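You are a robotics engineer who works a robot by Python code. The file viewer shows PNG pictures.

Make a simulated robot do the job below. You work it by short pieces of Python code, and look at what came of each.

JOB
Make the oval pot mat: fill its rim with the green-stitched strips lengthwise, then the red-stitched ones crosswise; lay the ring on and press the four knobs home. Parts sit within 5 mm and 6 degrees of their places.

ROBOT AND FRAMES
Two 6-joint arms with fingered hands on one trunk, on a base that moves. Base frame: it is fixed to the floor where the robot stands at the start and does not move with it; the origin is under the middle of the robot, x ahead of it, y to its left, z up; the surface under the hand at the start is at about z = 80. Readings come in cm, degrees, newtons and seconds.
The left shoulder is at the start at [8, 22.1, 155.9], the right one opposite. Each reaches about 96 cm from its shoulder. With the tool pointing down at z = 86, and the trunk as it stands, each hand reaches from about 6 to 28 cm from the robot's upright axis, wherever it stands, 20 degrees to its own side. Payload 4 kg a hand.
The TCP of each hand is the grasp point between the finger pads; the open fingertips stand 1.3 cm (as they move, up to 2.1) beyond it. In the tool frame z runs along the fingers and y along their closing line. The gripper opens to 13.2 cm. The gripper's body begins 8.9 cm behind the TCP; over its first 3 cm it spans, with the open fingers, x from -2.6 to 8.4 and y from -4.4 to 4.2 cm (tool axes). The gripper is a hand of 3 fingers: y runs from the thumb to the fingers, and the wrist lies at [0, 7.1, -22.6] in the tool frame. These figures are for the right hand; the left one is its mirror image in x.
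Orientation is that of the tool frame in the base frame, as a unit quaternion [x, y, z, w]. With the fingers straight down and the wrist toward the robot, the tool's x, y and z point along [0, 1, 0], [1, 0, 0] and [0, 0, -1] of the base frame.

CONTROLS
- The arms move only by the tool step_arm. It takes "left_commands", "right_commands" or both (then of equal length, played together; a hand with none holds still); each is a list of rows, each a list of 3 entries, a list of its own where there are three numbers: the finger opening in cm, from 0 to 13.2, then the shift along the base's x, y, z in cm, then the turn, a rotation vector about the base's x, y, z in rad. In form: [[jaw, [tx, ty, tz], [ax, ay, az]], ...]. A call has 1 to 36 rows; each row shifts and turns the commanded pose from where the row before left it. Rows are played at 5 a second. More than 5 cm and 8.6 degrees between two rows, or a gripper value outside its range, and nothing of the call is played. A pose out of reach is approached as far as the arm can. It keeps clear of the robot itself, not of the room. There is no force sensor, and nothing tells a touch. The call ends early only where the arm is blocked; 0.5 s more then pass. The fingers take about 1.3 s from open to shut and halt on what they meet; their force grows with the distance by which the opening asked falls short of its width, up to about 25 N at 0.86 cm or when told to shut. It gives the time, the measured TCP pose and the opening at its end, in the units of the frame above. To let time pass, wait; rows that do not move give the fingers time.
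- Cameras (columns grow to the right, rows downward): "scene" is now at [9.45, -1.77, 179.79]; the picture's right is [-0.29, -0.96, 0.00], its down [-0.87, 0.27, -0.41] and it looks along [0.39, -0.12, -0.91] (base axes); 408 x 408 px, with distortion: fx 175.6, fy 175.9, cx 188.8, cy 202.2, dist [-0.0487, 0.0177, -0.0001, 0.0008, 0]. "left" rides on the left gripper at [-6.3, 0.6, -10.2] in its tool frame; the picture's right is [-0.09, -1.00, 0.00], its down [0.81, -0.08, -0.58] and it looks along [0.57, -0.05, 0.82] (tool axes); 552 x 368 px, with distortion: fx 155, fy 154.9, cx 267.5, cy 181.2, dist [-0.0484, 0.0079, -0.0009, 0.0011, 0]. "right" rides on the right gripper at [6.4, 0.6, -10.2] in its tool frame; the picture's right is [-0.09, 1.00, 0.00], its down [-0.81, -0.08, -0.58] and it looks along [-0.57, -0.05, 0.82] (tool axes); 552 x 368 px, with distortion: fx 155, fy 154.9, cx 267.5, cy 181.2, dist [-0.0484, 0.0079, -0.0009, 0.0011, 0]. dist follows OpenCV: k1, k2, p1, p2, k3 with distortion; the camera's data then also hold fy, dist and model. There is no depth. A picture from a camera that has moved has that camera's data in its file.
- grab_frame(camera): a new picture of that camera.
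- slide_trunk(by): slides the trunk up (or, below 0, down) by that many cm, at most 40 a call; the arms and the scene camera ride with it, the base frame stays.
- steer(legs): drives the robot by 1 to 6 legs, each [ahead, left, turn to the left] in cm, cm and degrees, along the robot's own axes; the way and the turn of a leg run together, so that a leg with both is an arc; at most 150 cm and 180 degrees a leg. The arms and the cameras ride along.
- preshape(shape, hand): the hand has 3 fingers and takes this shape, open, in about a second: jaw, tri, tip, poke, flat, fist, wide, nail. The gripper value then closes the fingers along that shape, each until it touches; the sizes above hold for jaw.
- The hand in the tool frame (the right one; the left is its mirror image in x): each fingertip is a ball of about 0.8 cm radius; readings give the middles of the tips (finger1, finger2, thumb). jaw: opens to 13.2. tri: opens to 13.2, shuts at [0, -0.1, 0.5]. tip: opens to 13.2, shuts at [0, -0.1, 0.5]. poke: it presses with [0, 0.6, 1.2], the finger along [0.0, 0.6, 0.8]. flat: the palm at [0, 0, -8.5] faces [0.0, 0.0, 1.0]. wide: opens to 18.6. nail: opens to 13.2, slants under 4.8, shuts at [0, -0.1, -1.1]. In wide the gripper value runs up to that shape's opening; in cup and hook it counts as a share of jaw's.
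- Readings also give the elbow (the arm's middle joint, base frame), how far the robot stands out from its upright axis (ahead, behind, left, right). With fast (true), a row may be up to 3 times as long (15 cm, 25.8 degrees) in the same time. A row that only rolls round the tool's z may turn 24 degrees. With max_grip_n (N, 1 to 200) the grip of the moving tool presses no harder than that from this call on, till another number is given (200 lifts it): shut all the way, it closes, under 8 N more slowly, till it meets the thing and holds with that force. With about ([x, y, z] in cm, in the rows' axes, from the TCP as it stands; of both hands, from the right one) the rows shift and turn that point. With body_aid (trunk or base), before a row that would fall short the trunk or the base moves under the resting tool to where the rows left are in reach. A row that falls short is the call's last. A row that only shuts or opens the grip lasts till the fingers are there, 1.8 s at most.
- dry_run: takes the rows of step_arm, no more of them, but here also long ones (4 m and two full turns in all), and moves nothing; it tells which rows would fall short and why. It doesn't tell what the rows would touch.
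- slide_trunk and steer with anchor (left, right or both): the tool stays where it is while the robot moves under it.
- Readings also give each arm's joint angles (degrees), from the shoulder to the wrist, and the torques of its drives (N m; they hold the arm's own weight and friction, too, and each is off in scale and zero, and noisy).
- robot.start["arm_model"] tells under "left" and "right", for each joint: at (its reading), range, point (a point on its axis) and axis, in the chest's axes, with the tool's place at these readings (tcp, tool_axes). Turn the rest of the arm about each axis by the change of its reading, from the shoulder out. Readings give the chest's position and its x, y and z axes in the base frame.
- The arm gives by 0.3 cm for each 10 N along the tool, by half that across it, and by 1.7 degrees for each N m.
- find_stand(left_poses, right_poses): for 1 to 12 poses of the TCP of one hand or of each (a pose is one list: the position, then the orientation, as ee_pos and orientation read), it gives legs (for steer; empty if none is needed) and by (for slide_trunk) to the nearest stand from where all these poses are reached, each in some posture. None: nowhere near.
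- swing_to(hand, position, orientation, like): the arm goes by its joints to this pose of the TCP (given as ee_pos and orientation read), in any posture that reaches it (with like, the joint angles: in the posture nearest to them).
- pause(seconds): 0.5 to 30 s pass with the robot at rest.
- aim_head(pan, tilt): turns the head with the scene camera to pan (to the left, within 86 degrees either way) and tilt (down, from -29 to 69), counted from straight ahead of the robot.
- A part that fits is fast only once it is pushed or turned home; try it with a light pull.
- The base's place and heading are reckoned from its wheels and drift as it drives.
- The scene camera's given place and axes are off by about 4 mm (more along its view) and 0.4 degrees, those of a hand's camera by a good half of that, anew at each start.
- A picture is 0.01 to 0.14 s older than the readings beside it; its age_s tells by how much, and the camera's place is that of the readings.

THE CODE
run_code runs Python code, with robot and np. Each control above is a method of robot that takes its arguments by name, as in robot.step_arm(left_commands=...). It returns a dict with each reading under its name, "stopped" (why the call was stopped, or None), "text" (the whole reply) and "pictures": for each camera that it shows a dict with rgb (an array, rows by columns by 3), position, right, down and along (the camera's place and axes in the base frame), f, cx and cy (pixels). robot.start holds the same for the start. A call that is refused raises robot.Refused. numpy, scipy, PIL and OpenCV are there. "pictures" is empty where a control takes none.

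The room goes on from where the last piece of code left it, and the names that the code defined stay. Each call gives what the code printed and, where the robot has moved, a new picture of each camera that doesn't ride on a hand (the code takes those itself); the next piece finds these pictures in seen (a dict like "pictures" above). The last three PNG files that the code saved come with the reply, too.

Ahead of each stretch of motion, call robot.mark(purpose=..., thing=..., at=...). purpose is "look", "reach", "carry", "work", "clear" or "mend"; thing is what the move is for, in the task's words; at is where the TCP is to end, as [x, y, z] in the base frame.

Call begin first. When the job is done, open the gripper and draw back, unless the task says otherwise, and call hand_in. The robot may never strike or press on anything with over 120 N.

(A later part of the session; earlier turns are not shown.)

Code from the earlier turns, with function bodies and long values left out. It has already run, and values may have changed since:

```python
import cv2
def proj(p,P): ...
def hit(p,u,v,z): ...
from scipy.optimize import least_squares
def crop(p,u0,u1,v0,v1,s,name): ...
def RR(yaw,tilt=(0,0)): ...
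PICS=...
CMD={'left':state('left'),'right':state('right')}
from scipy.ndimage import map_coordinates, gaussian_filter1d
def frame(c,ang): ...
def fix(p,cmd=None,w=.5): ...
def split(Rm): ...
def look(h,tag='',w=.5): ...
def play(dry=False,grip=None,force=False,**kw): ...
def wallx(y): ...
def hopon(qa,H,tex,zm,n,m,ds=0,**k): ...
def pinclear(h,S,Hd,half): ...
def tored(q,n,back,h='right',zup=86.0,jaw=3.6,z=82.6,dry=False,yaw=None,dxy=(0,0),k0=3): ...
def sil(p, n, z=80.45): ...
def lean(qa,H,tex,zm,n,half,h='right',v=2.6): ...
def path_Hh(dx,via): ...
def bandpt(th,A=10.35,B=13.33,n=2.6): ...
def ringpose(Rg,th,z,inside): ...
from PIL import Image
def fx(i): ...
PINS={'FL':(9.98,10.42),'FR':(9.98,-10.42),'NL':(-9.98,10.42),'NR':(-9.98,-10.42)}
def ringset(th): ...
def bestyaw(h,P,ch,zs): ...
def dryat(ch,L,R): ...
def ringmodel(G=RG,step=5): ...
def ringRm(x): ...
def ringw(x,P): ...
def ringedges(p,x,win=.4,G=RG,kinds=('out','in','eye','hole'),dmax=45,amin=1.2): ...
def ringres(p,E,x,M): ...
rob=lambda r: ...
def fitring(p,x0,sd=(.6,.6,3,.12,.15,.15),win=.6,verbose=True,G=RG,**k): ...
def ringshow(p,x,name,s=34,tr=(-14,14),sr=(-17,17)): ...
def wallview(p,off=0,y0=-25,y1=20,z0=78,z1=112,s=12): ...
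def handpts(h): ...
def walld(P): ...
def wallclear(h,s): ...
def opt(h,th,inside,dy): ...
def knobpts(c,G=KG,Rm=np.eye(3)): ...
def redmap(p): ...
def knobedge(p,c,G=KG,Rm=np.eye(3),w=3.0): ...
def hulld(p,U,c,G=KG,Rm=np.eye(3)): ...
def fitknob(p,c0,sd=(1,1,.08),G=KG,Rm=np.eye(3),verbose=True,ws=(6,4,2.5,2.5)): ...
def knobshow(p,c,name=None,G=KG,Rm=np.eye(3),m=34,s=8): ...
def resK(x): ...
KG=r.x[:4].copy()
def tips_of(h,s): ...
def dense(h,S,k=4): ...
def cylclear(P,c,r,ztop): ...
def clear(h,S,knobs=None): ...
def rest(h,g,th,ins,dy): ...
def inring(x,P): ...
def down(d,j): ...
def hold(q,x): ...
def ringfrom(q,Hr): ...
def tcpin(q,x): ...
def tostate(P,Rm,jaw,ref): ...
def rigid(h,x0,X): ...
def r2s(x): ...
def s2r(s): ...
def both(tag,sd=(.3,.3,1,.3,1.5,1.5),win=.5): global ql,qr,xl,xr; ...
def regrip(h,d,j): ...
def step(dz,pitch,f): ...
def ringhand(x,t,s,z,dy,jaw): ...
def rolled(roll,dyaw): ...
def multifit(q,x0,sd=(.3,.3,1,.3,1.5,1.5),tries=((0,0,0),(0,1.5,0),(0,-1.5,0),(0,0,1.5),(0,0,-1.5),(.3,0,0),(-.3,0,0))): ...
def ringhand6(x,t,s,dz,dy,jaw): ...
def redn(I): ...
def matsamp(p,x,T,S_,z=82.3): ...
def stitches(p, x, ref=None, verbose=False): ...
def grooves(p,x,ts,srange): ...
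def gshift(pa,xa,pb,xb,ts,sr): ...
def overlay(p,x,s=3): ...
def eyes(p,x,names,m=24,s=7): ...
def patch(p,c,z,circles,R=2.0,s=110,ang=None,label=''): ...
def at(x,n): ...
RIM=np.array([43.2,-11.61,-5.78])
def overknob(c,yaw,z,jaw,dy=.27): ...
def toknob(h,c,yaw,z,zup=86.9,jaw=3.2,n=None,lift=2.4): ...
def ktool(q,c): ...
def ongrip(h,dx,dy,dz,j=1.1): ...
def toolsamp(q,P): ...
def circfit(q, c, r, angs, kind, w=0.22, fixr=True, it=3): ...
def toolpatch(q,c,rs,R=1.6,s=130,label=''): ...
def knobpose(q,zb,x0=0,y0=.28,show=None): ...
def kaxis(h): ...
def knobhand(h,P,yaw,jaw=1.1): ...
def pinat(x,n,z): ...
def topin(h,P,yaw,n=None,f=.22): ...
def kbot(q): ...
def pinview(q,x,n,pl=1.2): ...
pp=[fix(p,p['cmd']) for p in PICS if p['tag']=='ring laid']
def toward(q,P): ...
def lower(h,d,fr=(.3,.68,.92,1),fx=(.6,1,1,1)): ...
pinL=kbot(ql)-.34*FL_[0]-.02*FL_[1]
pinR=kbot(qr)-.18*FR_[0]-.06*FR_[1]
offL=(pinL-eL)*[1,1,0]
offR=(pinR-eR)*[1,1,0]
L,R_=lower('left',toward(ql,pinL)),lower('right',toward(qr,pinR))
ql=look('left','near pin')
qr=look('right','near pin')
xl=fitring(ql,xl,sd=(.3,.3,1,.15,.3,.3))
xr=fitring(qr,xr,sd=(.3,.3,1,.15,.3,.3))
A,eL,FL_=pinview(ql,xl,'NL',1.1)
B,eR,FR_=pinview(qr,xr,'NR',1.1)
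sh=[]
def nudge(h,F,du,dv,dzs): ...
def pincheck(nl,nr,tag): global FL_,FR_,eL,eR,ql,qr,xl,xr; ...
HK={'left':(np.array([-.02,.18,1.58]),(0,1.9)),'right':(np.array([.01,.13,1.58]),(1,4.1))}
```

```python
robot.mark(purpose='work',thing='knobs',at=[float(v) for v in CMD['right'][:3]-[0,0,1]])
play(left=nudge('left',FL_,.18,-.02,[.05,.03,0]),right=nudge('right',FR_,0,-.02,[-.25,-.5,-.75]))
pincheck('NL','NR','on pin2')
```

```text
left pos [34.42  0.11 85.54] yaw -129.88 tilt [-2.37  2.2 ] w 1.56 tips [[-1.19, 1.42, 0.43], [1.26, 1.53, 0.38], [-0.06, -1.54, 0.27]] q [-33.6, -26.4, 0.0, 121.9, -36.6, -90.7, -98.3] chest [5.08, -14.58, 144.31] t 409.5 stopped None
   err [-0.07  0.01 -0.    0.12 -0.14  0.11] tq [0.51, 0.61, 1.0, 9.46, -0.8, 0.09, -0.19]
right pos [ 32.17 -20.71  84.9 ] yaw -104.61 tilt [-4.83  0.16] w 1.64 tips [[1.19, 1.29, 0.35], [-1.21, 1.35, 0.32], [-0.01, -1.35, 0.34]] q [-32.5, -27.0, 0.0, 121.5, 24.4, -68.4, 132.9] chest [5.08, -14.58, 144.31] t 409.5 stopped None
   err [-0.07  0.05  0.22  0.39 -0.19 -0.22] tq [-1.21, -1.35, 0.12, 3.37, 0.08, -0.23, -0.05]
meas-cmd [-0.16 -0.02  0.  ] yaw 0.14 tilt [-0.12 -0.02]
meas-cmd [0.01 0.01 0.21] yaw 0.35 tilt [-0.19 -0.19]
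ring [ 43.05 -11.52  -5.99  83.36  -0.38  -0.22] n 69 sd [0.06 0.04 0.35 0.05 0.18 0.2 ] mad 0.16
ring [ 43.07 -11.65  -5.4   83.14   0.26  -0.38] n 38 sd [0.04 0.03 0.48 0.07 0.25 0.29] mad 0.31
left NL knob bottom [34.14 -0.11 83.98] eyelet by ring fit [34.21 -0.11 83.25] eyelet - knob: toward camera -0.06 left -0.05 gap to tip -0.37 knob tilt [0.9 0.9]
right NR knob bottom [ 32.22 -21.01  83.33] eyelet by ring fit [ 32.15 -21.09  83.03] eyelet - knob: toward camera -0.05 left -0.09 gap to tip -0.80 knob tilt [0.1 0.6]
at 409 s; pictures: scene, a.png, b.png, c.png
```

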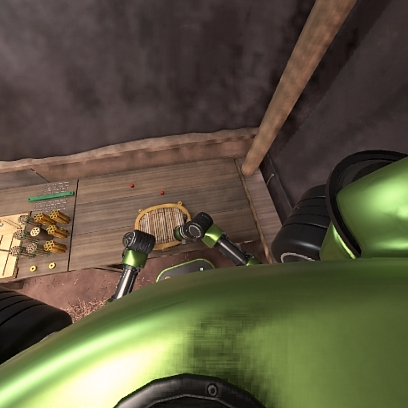

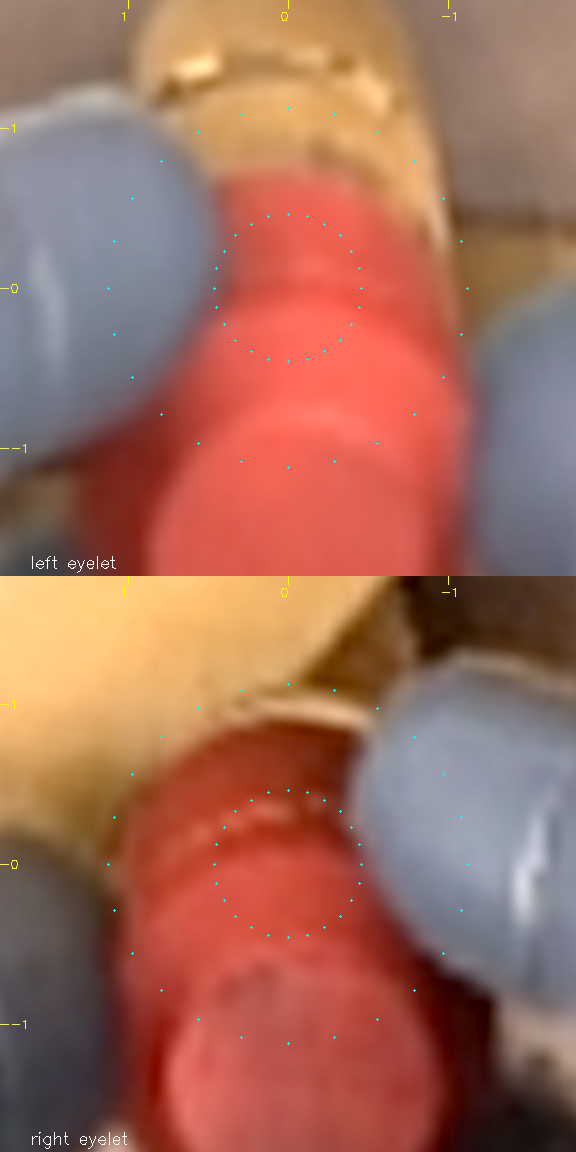

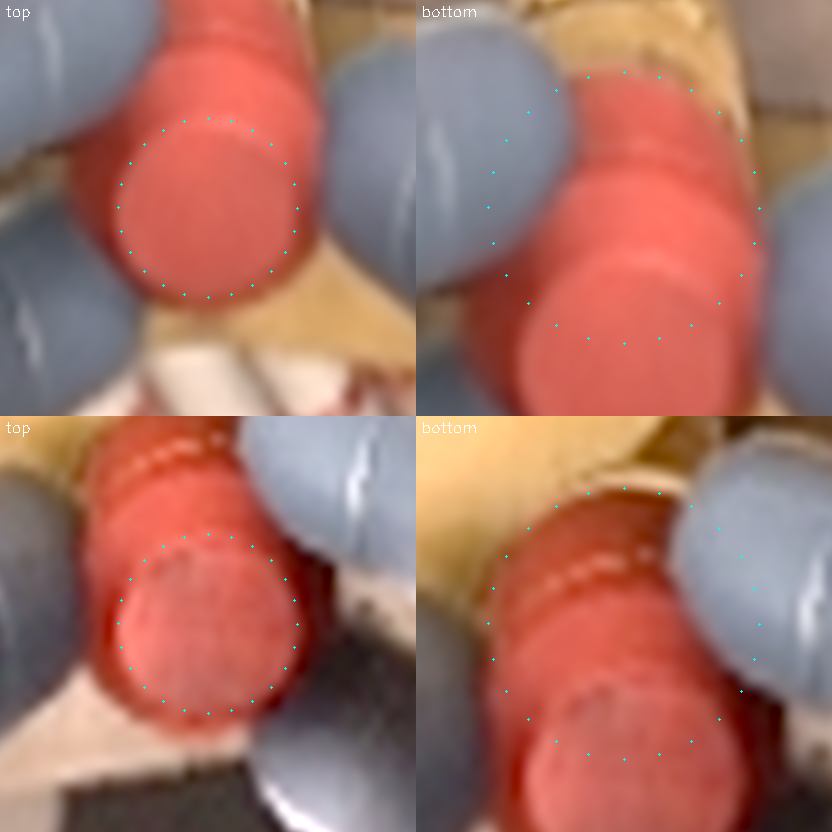

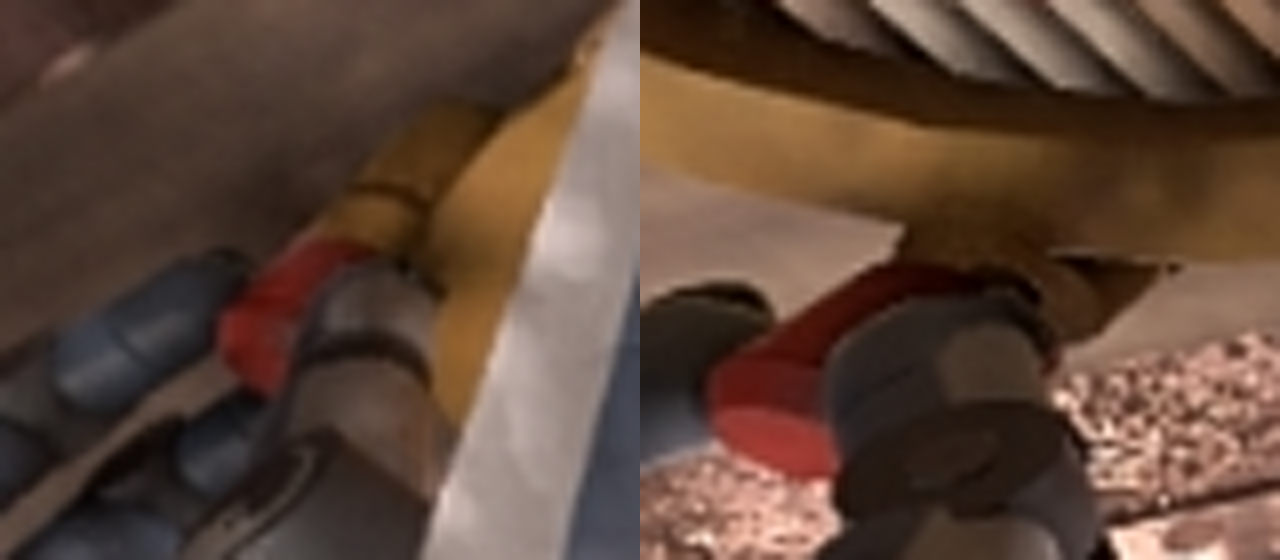

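```python
play(left=nudge('left',FL_,-.03,-.02,[-.35,-.75,-1.1,-1.4,-1.4]),right=nudge('right',FR_,-.03,-.03,[-.15,-.3,-.48,-.62,-.62]))
pincheck('NL','NR','pressed'); print(ql['tips'],qr['tips'])
```

```text
left pos [34.36  0.12 84.51] yaw -130.13 tilt [-2.34  1.95] w 1.68 tips [[-1.16, 1.25, 0.44], [1.26, 1.53, 0.38], [0.03, -1.35, 0.19]] q [-33.3, -26.4, 0.0, 120.1, -36.6, -89.0, -97.5] chest [4.99, -14.68, 144.36] t 411.1 stopped None
   err [-0.16  0.03  0.37 -0.13 -0.11 -0.14] tq [1.03, -1.07, 0.67, 4.62, -0.37, -0.16, -0.24]
right pos [ 32.19 -20.72  84.64] yaw -104.49 tilt [-4.61  0.12] w 1.68 tips [[1.19, 1.29, 0.35], [-1.22, 1.28, 0.37], [0.01, -1.39, 0.18]] q [-32.4, -26.9, 0.0, 120.9, 24.7, -67.8, 132.5] chest [4.99, -14.68, 144.36] t 411.1 stopped None
   err [-0.01  0.06  0.58  0.51  0.03 -0.26] tq [-0.58, -2.36, 0.73, 1.19, -0.35, -0.16, -0.19]
meas-cmd [-0.22 -0.04  0.37] yaw -0.12 tilt [-0.19 -0.2 ]
meas-cmd [0.02 0.01 0.57] yaw 0.44 tilt [ 0.01 -0.23]
ring [ 42.93 -11.57  -6.12  83.31  -0.3   -0.3 ] n 51 sd [0.06 0.04 0.48 0.05 0.2  0.19] mad 0.17
ring [ 43.05 -11.7   -5.5   83.17   0.33  -0.43] n 37 sd [0.04 0.03 0.47 0.07 0.25 0.29] mad 0.28
left NL knob bottom [34.12 -0.14 82.94] eyelet by ring fit [34.12 -0.15 83.21] eyelet - knob: toward camera -0.01 left -0.00 gap to tip -1.36 knob tilt [0.7 1. ]
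right NR knob bottom [ 32.2  -21.03  83.07] eyelet by ring fit [ 32.12 -21.11  83.04] eyelet - knob: toward camera -0.05 left -0.10 gap to tip -1.07 knob tilt [0.1 0.4]
[[-1.16, 1.25, 0.44], [1.26, 1.53, 0.38], [0.03, -1.35, 0.19]] [[1.19, 1.29, 0.35], [-1.22, 1.28, 0.37], [0.01, -1.39, 0.18]]
at 411 s; pictures: scene, a.png, b.png, c.png
```

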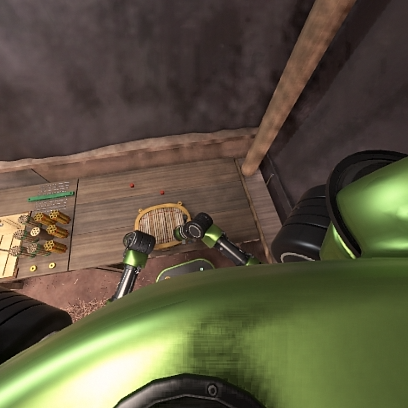

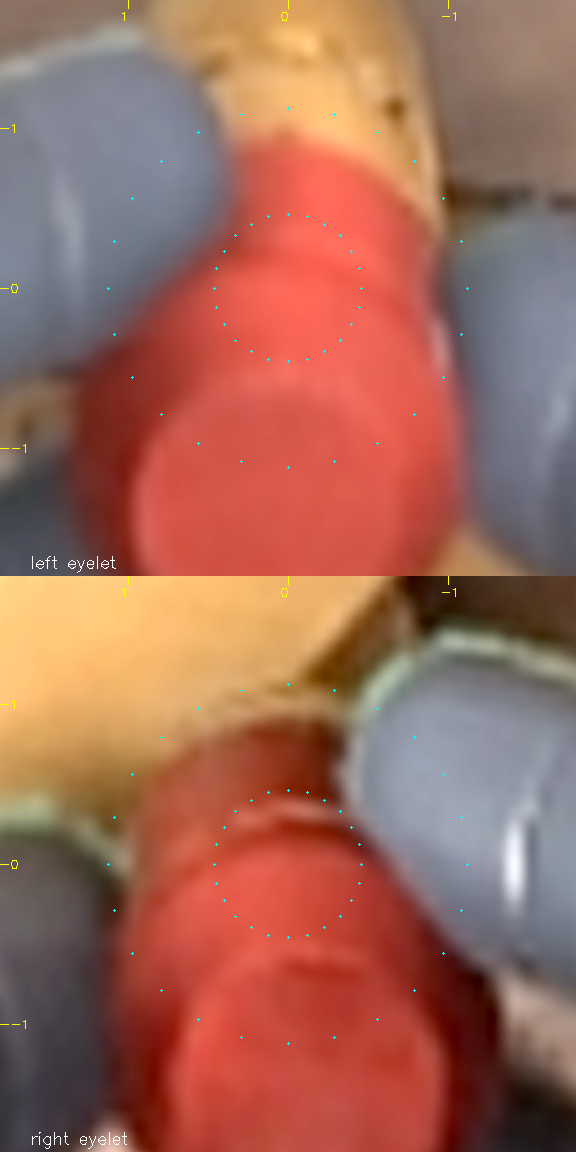

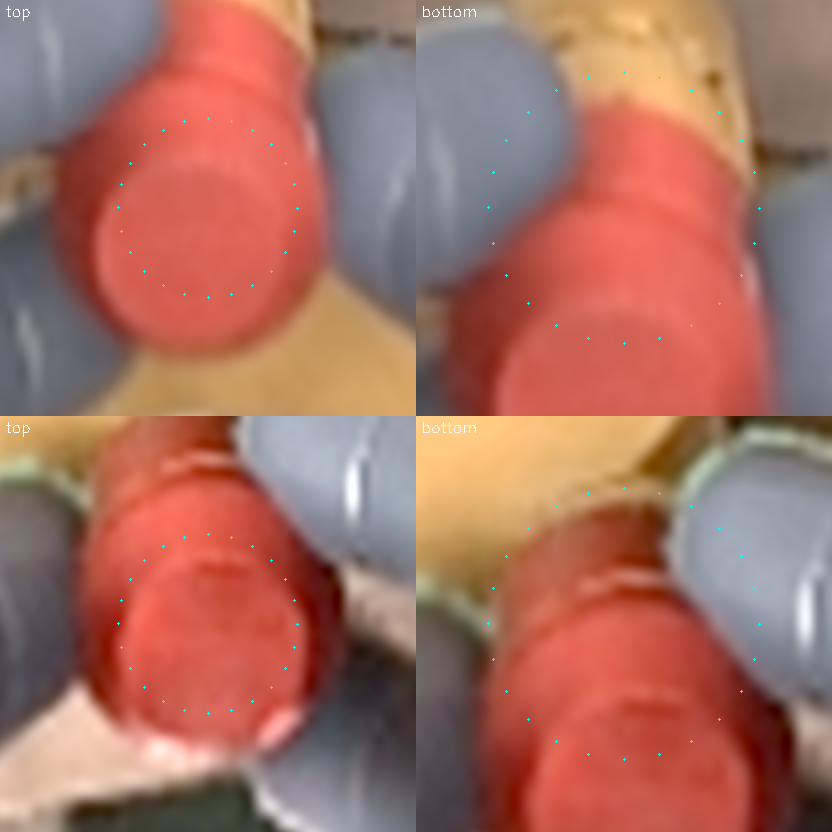

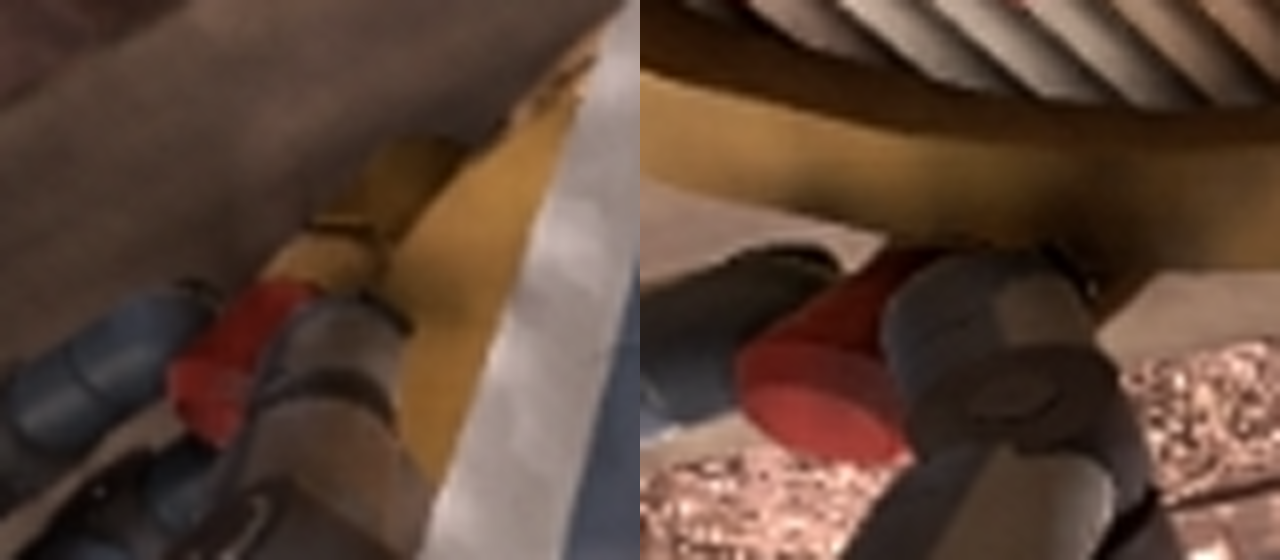

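```python
PRE=(ql,qr,xl.copy(),xr.copy(),eL.copy(),eR.copy())
play(left=nudge('left',FL_,0,0,[.35,.6,.75]),right=nudge('right',FR_,0,0,[.45,.78,.95]))
pincheck('NL','NR','pulled')
def pair(qa,ea,qb,eb,F):
    ang=np.degrees(np.arctan2(F[0][1],F[0][0])); return np.hstack([patch(q_,e_,e_[2],(1.12,1.04),R=2.4,s=120,ang=ang) for q_,e_ in((qa,ea),(qb,eb))])
Image.fromarray(np.vstack([pair(PRE[0],PRE[4],ql,eL,FL_),pair(PRE[1],PRE[5],qr,eR,FR_)])).save('a.png')
```

```text
left pos [34.41  0.12 84.92] yaw -130.02 tilt [-2.37  2.2 ] w 1.58 tips [[-1.16, 1.25, 0.44], [1.26, 1.53, 0.38], [0.0, -1.29, 0.38]] q [-33.4, -26.5, 0.0, 120.7, -36.6, -89.6, -97.6] chest [5.16, -14.85, 144.28] t 412.4 stopped None
   err [-0.11  0.03  0.03 -0.02 -0.14  0.12] tq [-0.07, 0.36, 0.7, 10.38, -1.18, -0.51, -0.29]
right pos [ 32.23 -20.68  84.87] yaw -104.61 tilt [-4.8   0.38] w 1.47 tips [[1.19, 1.29, 0.35], [-1.22, 1.28, 0.37], [-0.07, -1.48, 0.43]] q [-32.7, -27.1, 0.0, 121.5, 24.4, -68.3, 133.1] chest [5.16, -14.85, 144.28] t 412.4 stopped None
   err [ 0.03  0.1  -0.14  0.39 -0.16  0.01] tq [-1.08, -1.03, 0.57, 5.51, 0.1, -0.05, -0.12]
meas-cmd [-0.08  0.01 -0.05] yaw 0.01 tilt [-0.19  0.02]
meas-cmd [ 0.06  0.06 -0.06] yaw 0.37 tilt [-0.14  0.03]
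ring [ 43.08 -11.56  -6.24  83.42  -0.28  -0.28] n 48 sd [0.07 0.04 0.46 0.05 0.2  0.21] mad 0.16
ring [ 43.12 -11.61  -5.54  83.26   0.44  -0.46] n 33 sd [0.05 0.03 0.51 0.07 0.25 0.29] mad 0.25
left NL knob bottom [34.26 -0.09 83.28] eyelet by ring fit [34.29 -0.12 83.32] eyelet - knob: toward camera -0.05 left 0.01 gap to tip -1.14 knob tilt [0.9 1. ]
right NR knob bottom [ 32.22 -20.98  83.38] eyelet by ring fit [ 32.19 -21.02  83.1 ] eyelet - knob: toward camera -0.03 left -0.04 gap to tip -0.82 knob tilt [0.3 0.6]
at 412 s; pictures: scene, b.png, c.png, a.png
```

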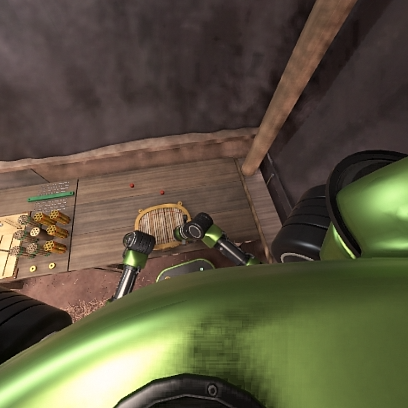

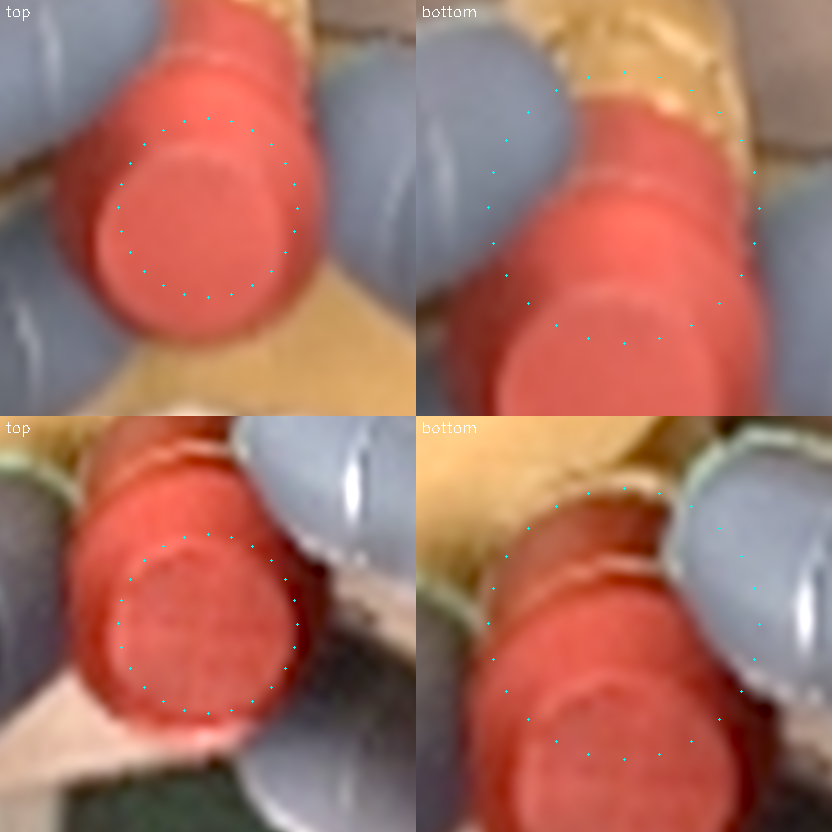

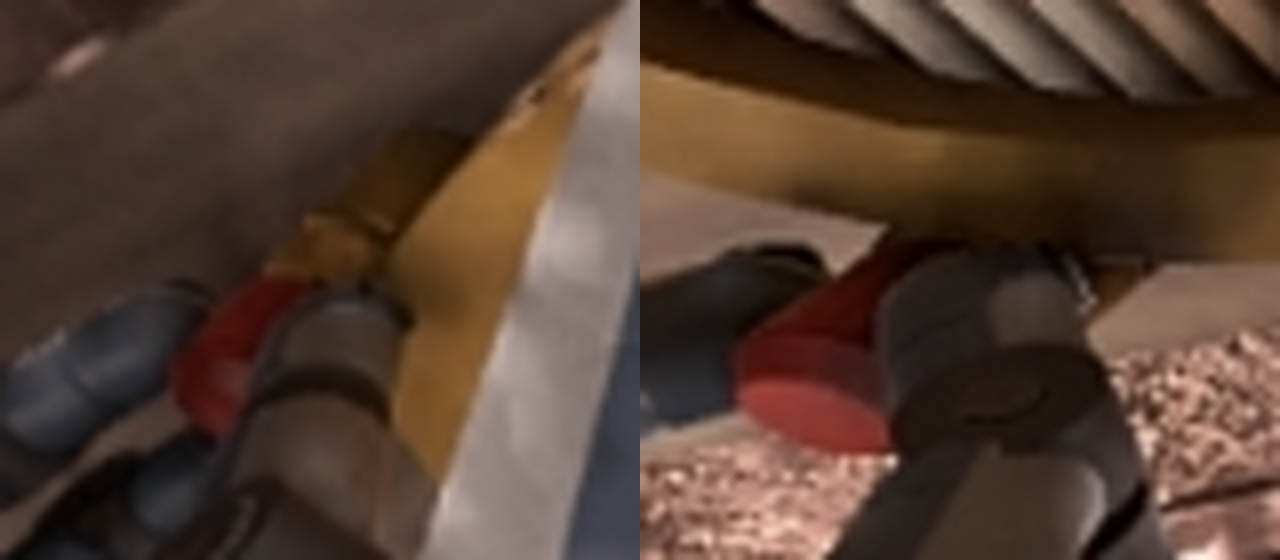

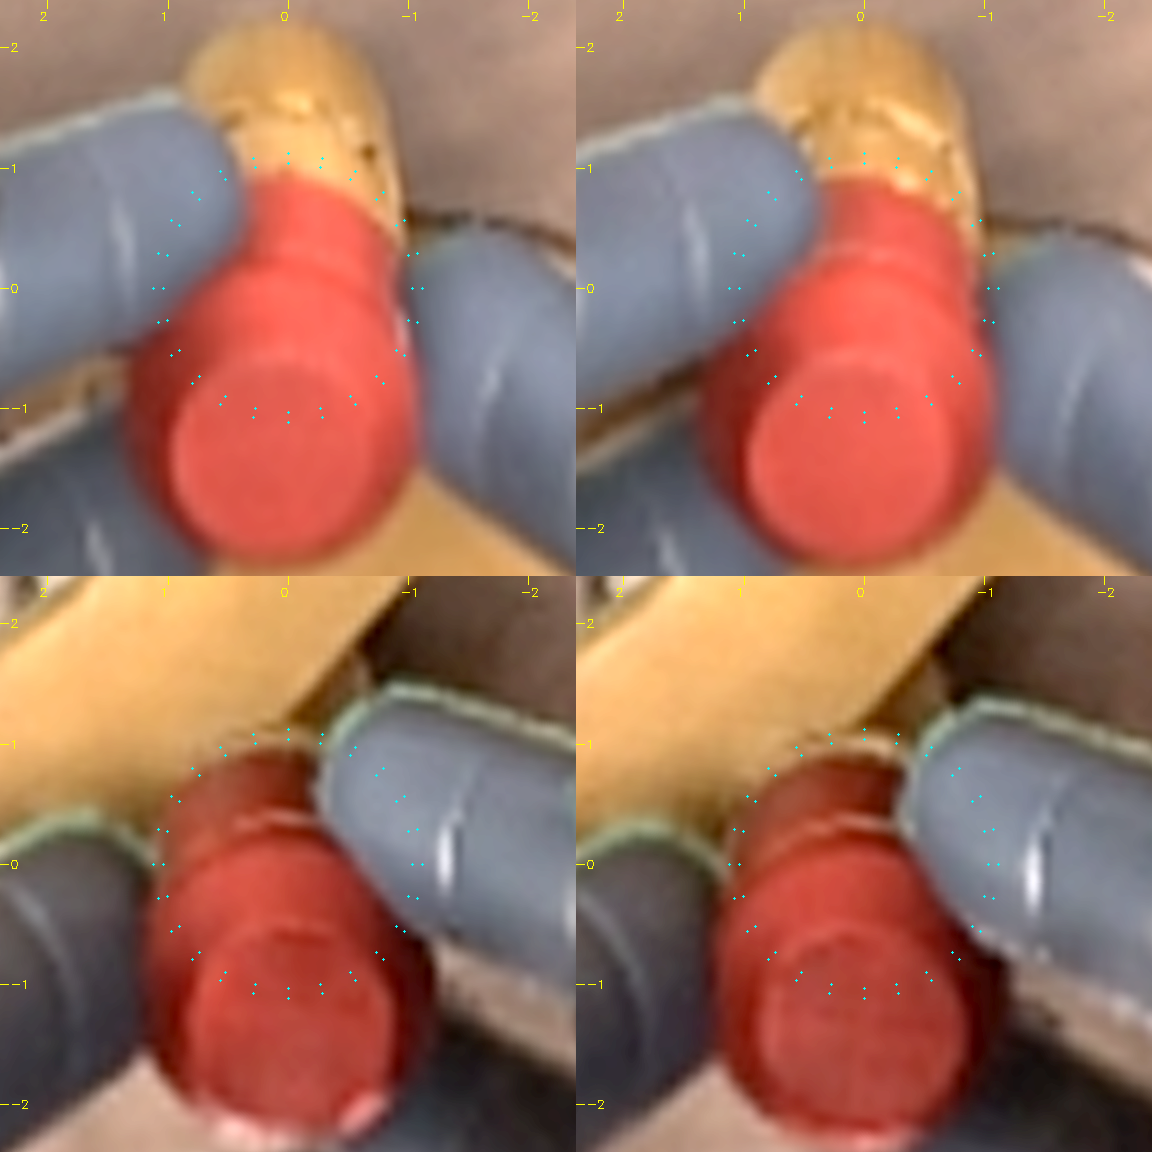

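```python
PRE2=(ql,qr,xl.copy(),xr.copy(),eL.copy(),eR.copy())
play(left=nudge('left',FL_,0,0,[.22,.4]),right=nudge('right',FR_,0,0,[.22,.4]))
pincheck('NL','NR','pulled2')
Image.fromarray(np.vstack([pair(PRE2[0],PRE2[4],ql,eL,FL_),pair(PRE2[1],PRE2[5],qr,eR,FR_)])).save('a.png')
```

```text
left pos [34.47  0.16 85.07] yaw -130.02 tilt [-2.41  2.1 ] w 1.47 tips [[-1.16, 1.25, 0.44], [1.2, 1.41, 0.29], [-0.05, -1.4, 0.25]] q [-33.4, -26.3, 0.0, 121.2, -36.7, -90.2, -98.1] chest [5.16, -14.83, 144.28] t 413.5 stopped None
   err [-0.05  0.07 -0.22 -0.02 -0.18  0.01] tq [-0.24, 0.4, 0.11, 10.24, -0.89, -0.24, -0.27]
right pos [ 32.25 -20.67  85.32] yaw -104.72 tilt [-4.8   0.39] w 1.48 tips [[1.19, 1.29, 0.35], [-1.22, 1.28, 0.37], [-0.02, -1.5, 0.2]] q [-32.8, -27.1, 0.0, 122.2, 24.1, -69.0, 133.5] chest [5.16, -14.83, 144.28] t 413.5 stopped None
   err [ 0.05  0.11 -0.09  0.28 -0.16  0.01] tq [-1.54, 0.15, -0.03, 5.5, 0.15, -0.1, -0.09]
meas-cmd [-0.08 -0.05 -0.11] yaw 0.02 tilt [-0.14  0.  ]
meas-cmd [ 0.06  0.07 -0.08] yaw 0.34 tilt [-0.16  0.04]
ring [ 43.06 -11.66  -6.43  83.45  -0.23   0.2 ] n 56 sd [0.06 0.04 0.47 0.05 0.2  0.21] mad 0.25
ring [ 43.07 -11.63  -5.4   83.42   0.57  -0.45] n 37 sd [0.04 0.03 0.48 0.07 0.24 0.29] mad 0.26
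left NL knob bottom [34.26 -0.15 83.62] eyelet by ring fit [34.31 -0.18 83.44] eyelet - knob: toward camera -0.06 left -0.00 gap to tip -0.92 knob tilt [0.9 0.9]
right NR knob bottom [ 32.22 -20.97  83.76] eyelet by ring fit [ 32.16 -21.07  83.24] eyelet - knob: toward camera -0.04 left -0.11 gap to tip -0.58 knob tilt [0.3 0.6]
at 413 s; pictures: scene, b.png, c.png, a.png
```

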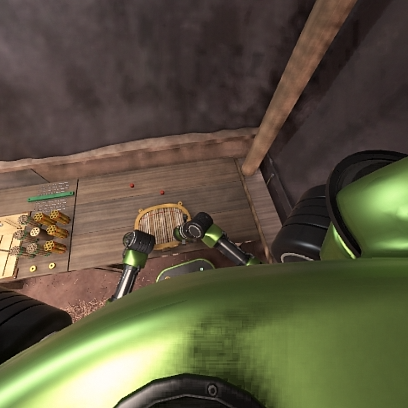

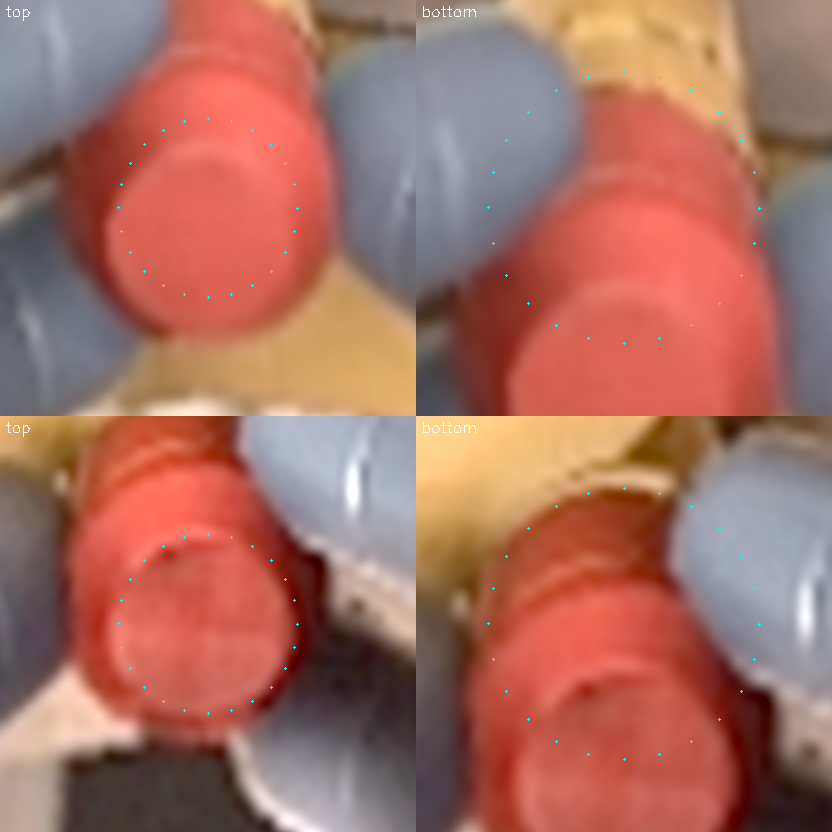

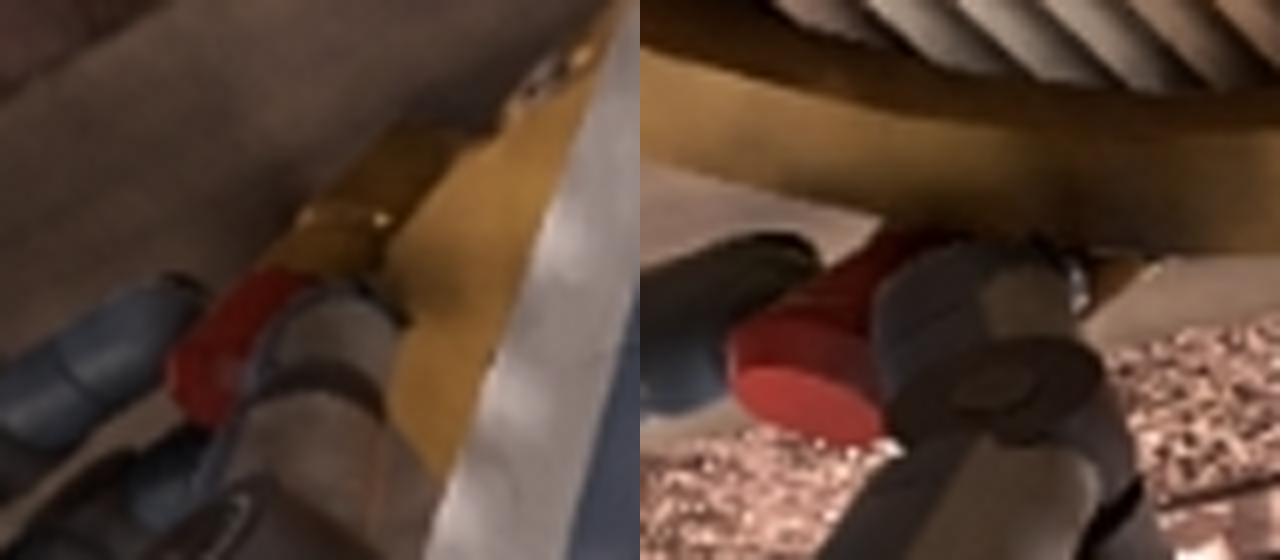

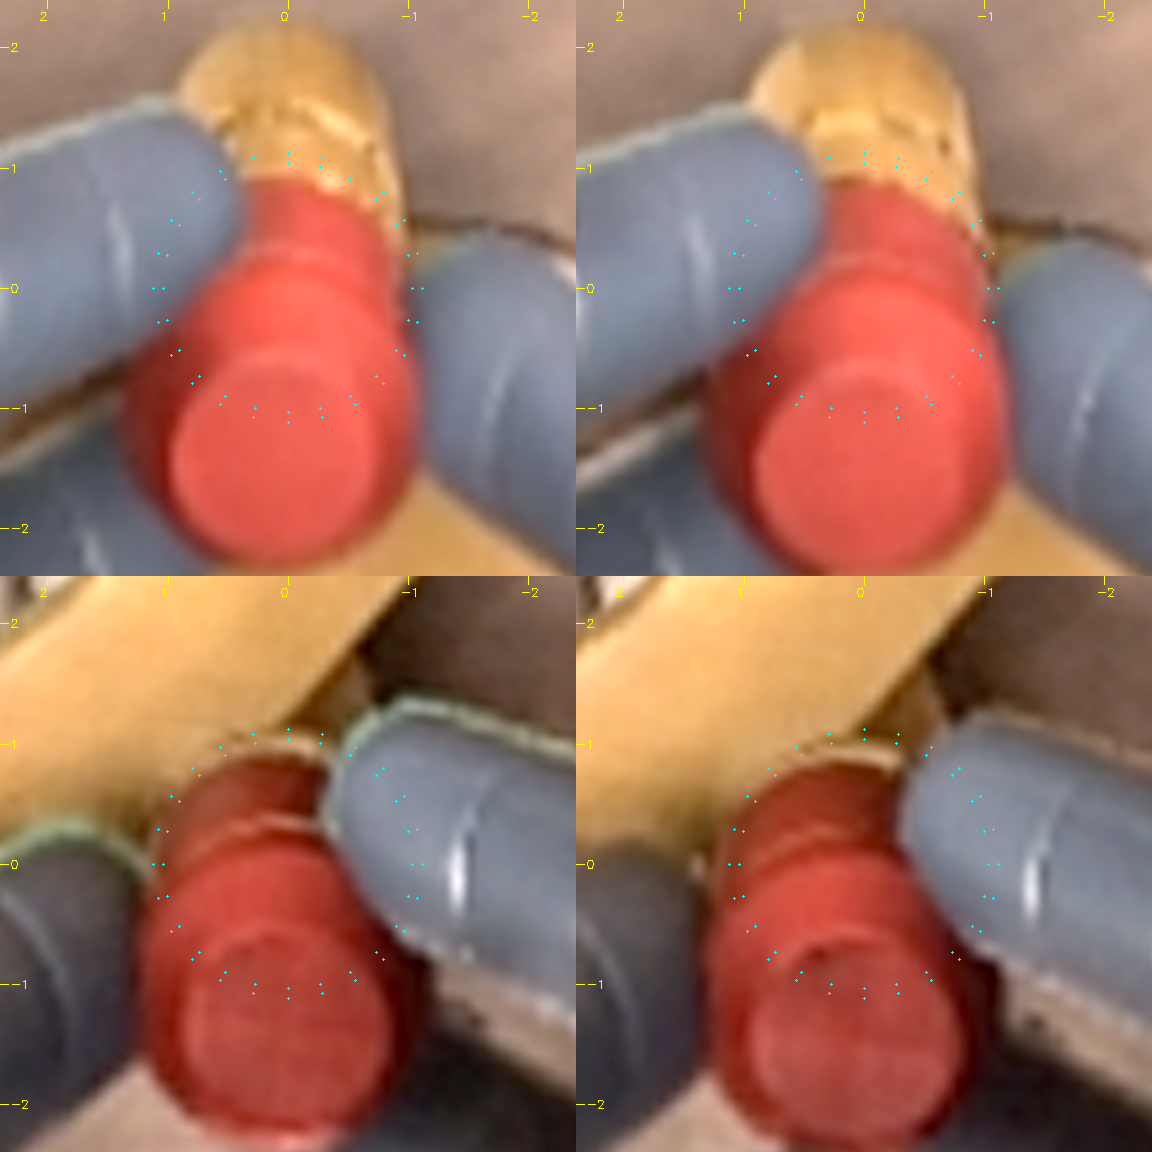

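```python
def flow(qa,qb,box):
    u0,u1,v0,v1=box; g=lambda q_: (lambda x: cv2.GaussianBlur(x,(0,0),.8)-cv2.GaussianBlur(x,(0,0),4))(np.log(q_['rgb'].astype(np.float32).mean(2)+8))
    A,B=g(qa),g(qb); V,U=np.mgrid[v0:v1,u0:u1].astype(float); a=A[v0:v1,u0:u1]
    r=least_squares(lambda x:(map_coordinates(B,[V+x[1]-5,U+x[0]-5],order=3)-a).ravel(),[5,5],diff_step=1e-3); return (r.x-5).round(2)
def expect(q,box,z,dz):
    u,v=(box[0]+box[1])/2,(box[2]+box[3])/2; P=hit(q,u,v,z); return (proj(q,P-[0,0,dz])-[u,v]).round(2)
Image.fromarray(np.vstack([cv2.resize(q_['rgb'],None,fx=2,fy=2,interpolation=cv2.INTER_CUBIC) for q_ in (ql,qr)])).save('a.png')
for qa,qb,boxes in((PRE2[0],ql,[('table',(440,540,60,160),80.1),('table edge',(330,420,20,80),80.1),('mat',(240,300,215,260),82.3),('far knob K2',(275,297,275,300),81)]),(PRE2[1],qr,[('table',(330,440,10,100),80.1),('table edge',(400,480,120,160),80.1),('mat near',(110,240,95,190),82.3),('mat far',(210,280,30,80),82.3)])):
    for n,b,z in boxes: print(qa['cam'],n,'moved',flow(qa,qb,b),'expected for 3.5 mm',expect(qa,b,z,.35))
```

```text
left table moved [-4.74 -2.14] expected for 3.5 mm [-4.55 -0.68]
left table edge moved [-1.32 -0.46] expected for 3.5 mm [-2.38  0.62]
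left mat moved [-0.4  -1.81] expected for 3.5 mm [ 0.11 -2.17]
left far knob K2 moved [-0.15 -2.24] expected for 3.5 mm [-0.06 -1.74]
right table moved [-2.79 -0.05] expected for 3.5 mm [-2.93  0.51]
right table edge moved [-2.11 -1.6 ] expected for 3.5 mm [-2.93 -1.01]
right mat near moved [ 0.69 -0.77] expected for 3.5 mm [ 1.7  -1.42]
right mat far moved [0.91 0.48] expected for 3.5 mm [0.23 0.69]
at 413 s; pictures: a.png
```

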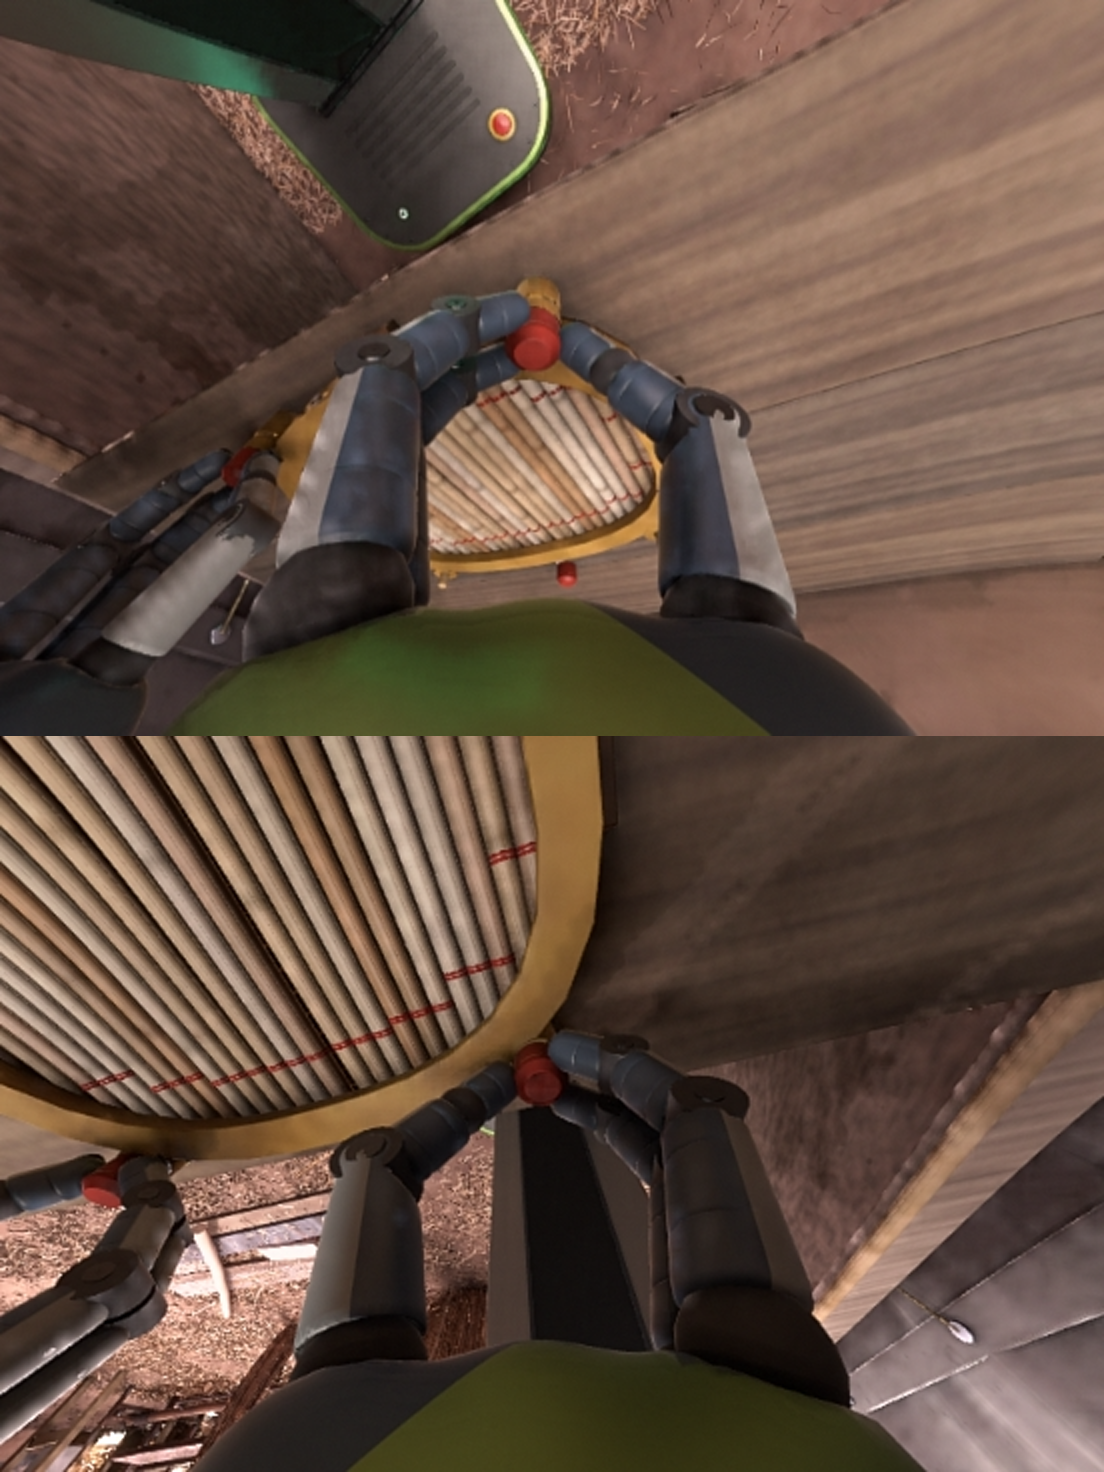

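```python
PRE3=(ql,qr,xl.copy(),xr.copy(),eL.copy(),eR.copy())
play(left=nudge('left',FL_,0,0,[.25,.5]),right=nudge('right',FR_,0,0,[.25,.5]))
ql=look('left','pulled3',w=0); qr=look('right','pulled3',w=0)
for qa,qb,boxes in((PRE3[0],ql,[('table',(440,540,60,160),80.1),('mat near',(245,285,195,215),82.3),('mat',(240,300,215,260),82.3),('far knob K2',(275,297,275,300),81)]),(PRE3[1],qr,[('table',(330,440,10,100),80.1),('table edge',(400,480,120,160),80.1),('mat near',(110,240,95,190),82.3),('mat far',(210,280,30,80),82.3)])):
    for n,b,z in boxes: print(qa['cam'],n,'moved',flow(qa,qb,b),'expected for 5 mm',expect(qa,b,z,.5))
def kcrop(q,s=8): return crop(q,232,302,125,195,s,None)
def gam(im): return np.clip((im/np.percentile(im,98))**.75*240,0,255).astype(np.uint8)
Image.fromarray(np.vstack([np.hstack([gam(kcrop(p_[i],6)) for p_ in (PRE,PRE3,(ql,qr))]) for i in(0,1)])).save('a.png')
Image.fromarray(np.vstack([np.hstack([gam(crop(p_[i],*b,7,None)) for p_ in (PRE,PRE3,(ql,qr))]) for i,b in((0,(100,160,195,255)),(1,(35,95,190,250)))])).save('b.png')
```

```text
left pos [34.64  0.08 85.74] yaw -130.02 tilt [-2.45  1.99] w 1.51 tips [[-1.16, 1.25, 0.44], [1.2, 1.41, 0.29], [-0.05, -1.4, 0.25]] q [-33.6, -26.4, 0.0, 122.1, -36.7, -90.8, -98.3] chest [5.34, -14.64, 144.29] t 414.4 stopped None
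   err [ 0.12 -0.01 -0.05 -0.02 -0.22 -0.1 ] tq [-0.6, -0.54, 0.41, 11.1, -0.61, -0.97, -0.34]
right pos [ 32.21 -20.78  85.77] yaw -104.72 tilt [-4.8   0.39] w 1.47 tips [[1.19, 1.29, 0.35], [-1.22, 1.28, 0.37], [-0.02, -1.56, 0.41]] q [-32.7, -27.2, 0.0, 123.0, 24.1, -69.6, 133.7] chest [5.34, -14.64, 144.29] t 414.4 stopped None
   err [ 0.01  0.   -0.14  0.28 -0.16  0.01] tq [-0.4, -0.18, 0.47, 6.22, 0.33, -0.25, -0.02]
meas-cmd [ 0.07 -0.05 -0.1 ] yaw 0.02 tilt [-0.14 -0.09]
meas-cmd [ 0.03 -0.06 -0.13] yaw 0.32 tilt [-0.16  0.07]
left table moved [-4.38 -2.  ] expected for 5 mm [-6.29 -0.95]
left mat near moved [ 0.26 -0.76] expected for 5 mm [ 0.29 -2.91]
left mat moved [-0.06 -1.9 ] expected for 5 mm [ 0.15 -3.01]
left far knob K2 moved [-0.02 -2.74] expected for 5 mm [-0.08 -2.42]
right table moved [-2.69  0.9 ] expected for 5 mm [-4.05  0.7 ]
right table edge moved [-1.41 -1.06] expected for 5 mm [-4.05 -1.39]
right mat near moved [ 0.3  -0.08] expected for 5 mm [ 2.34 -1.95]
right mat far moved [0.03 0.73] expected for 5 mm [0.31 0.95]
at 414 s; pictures: scene, a.png, b.png
```

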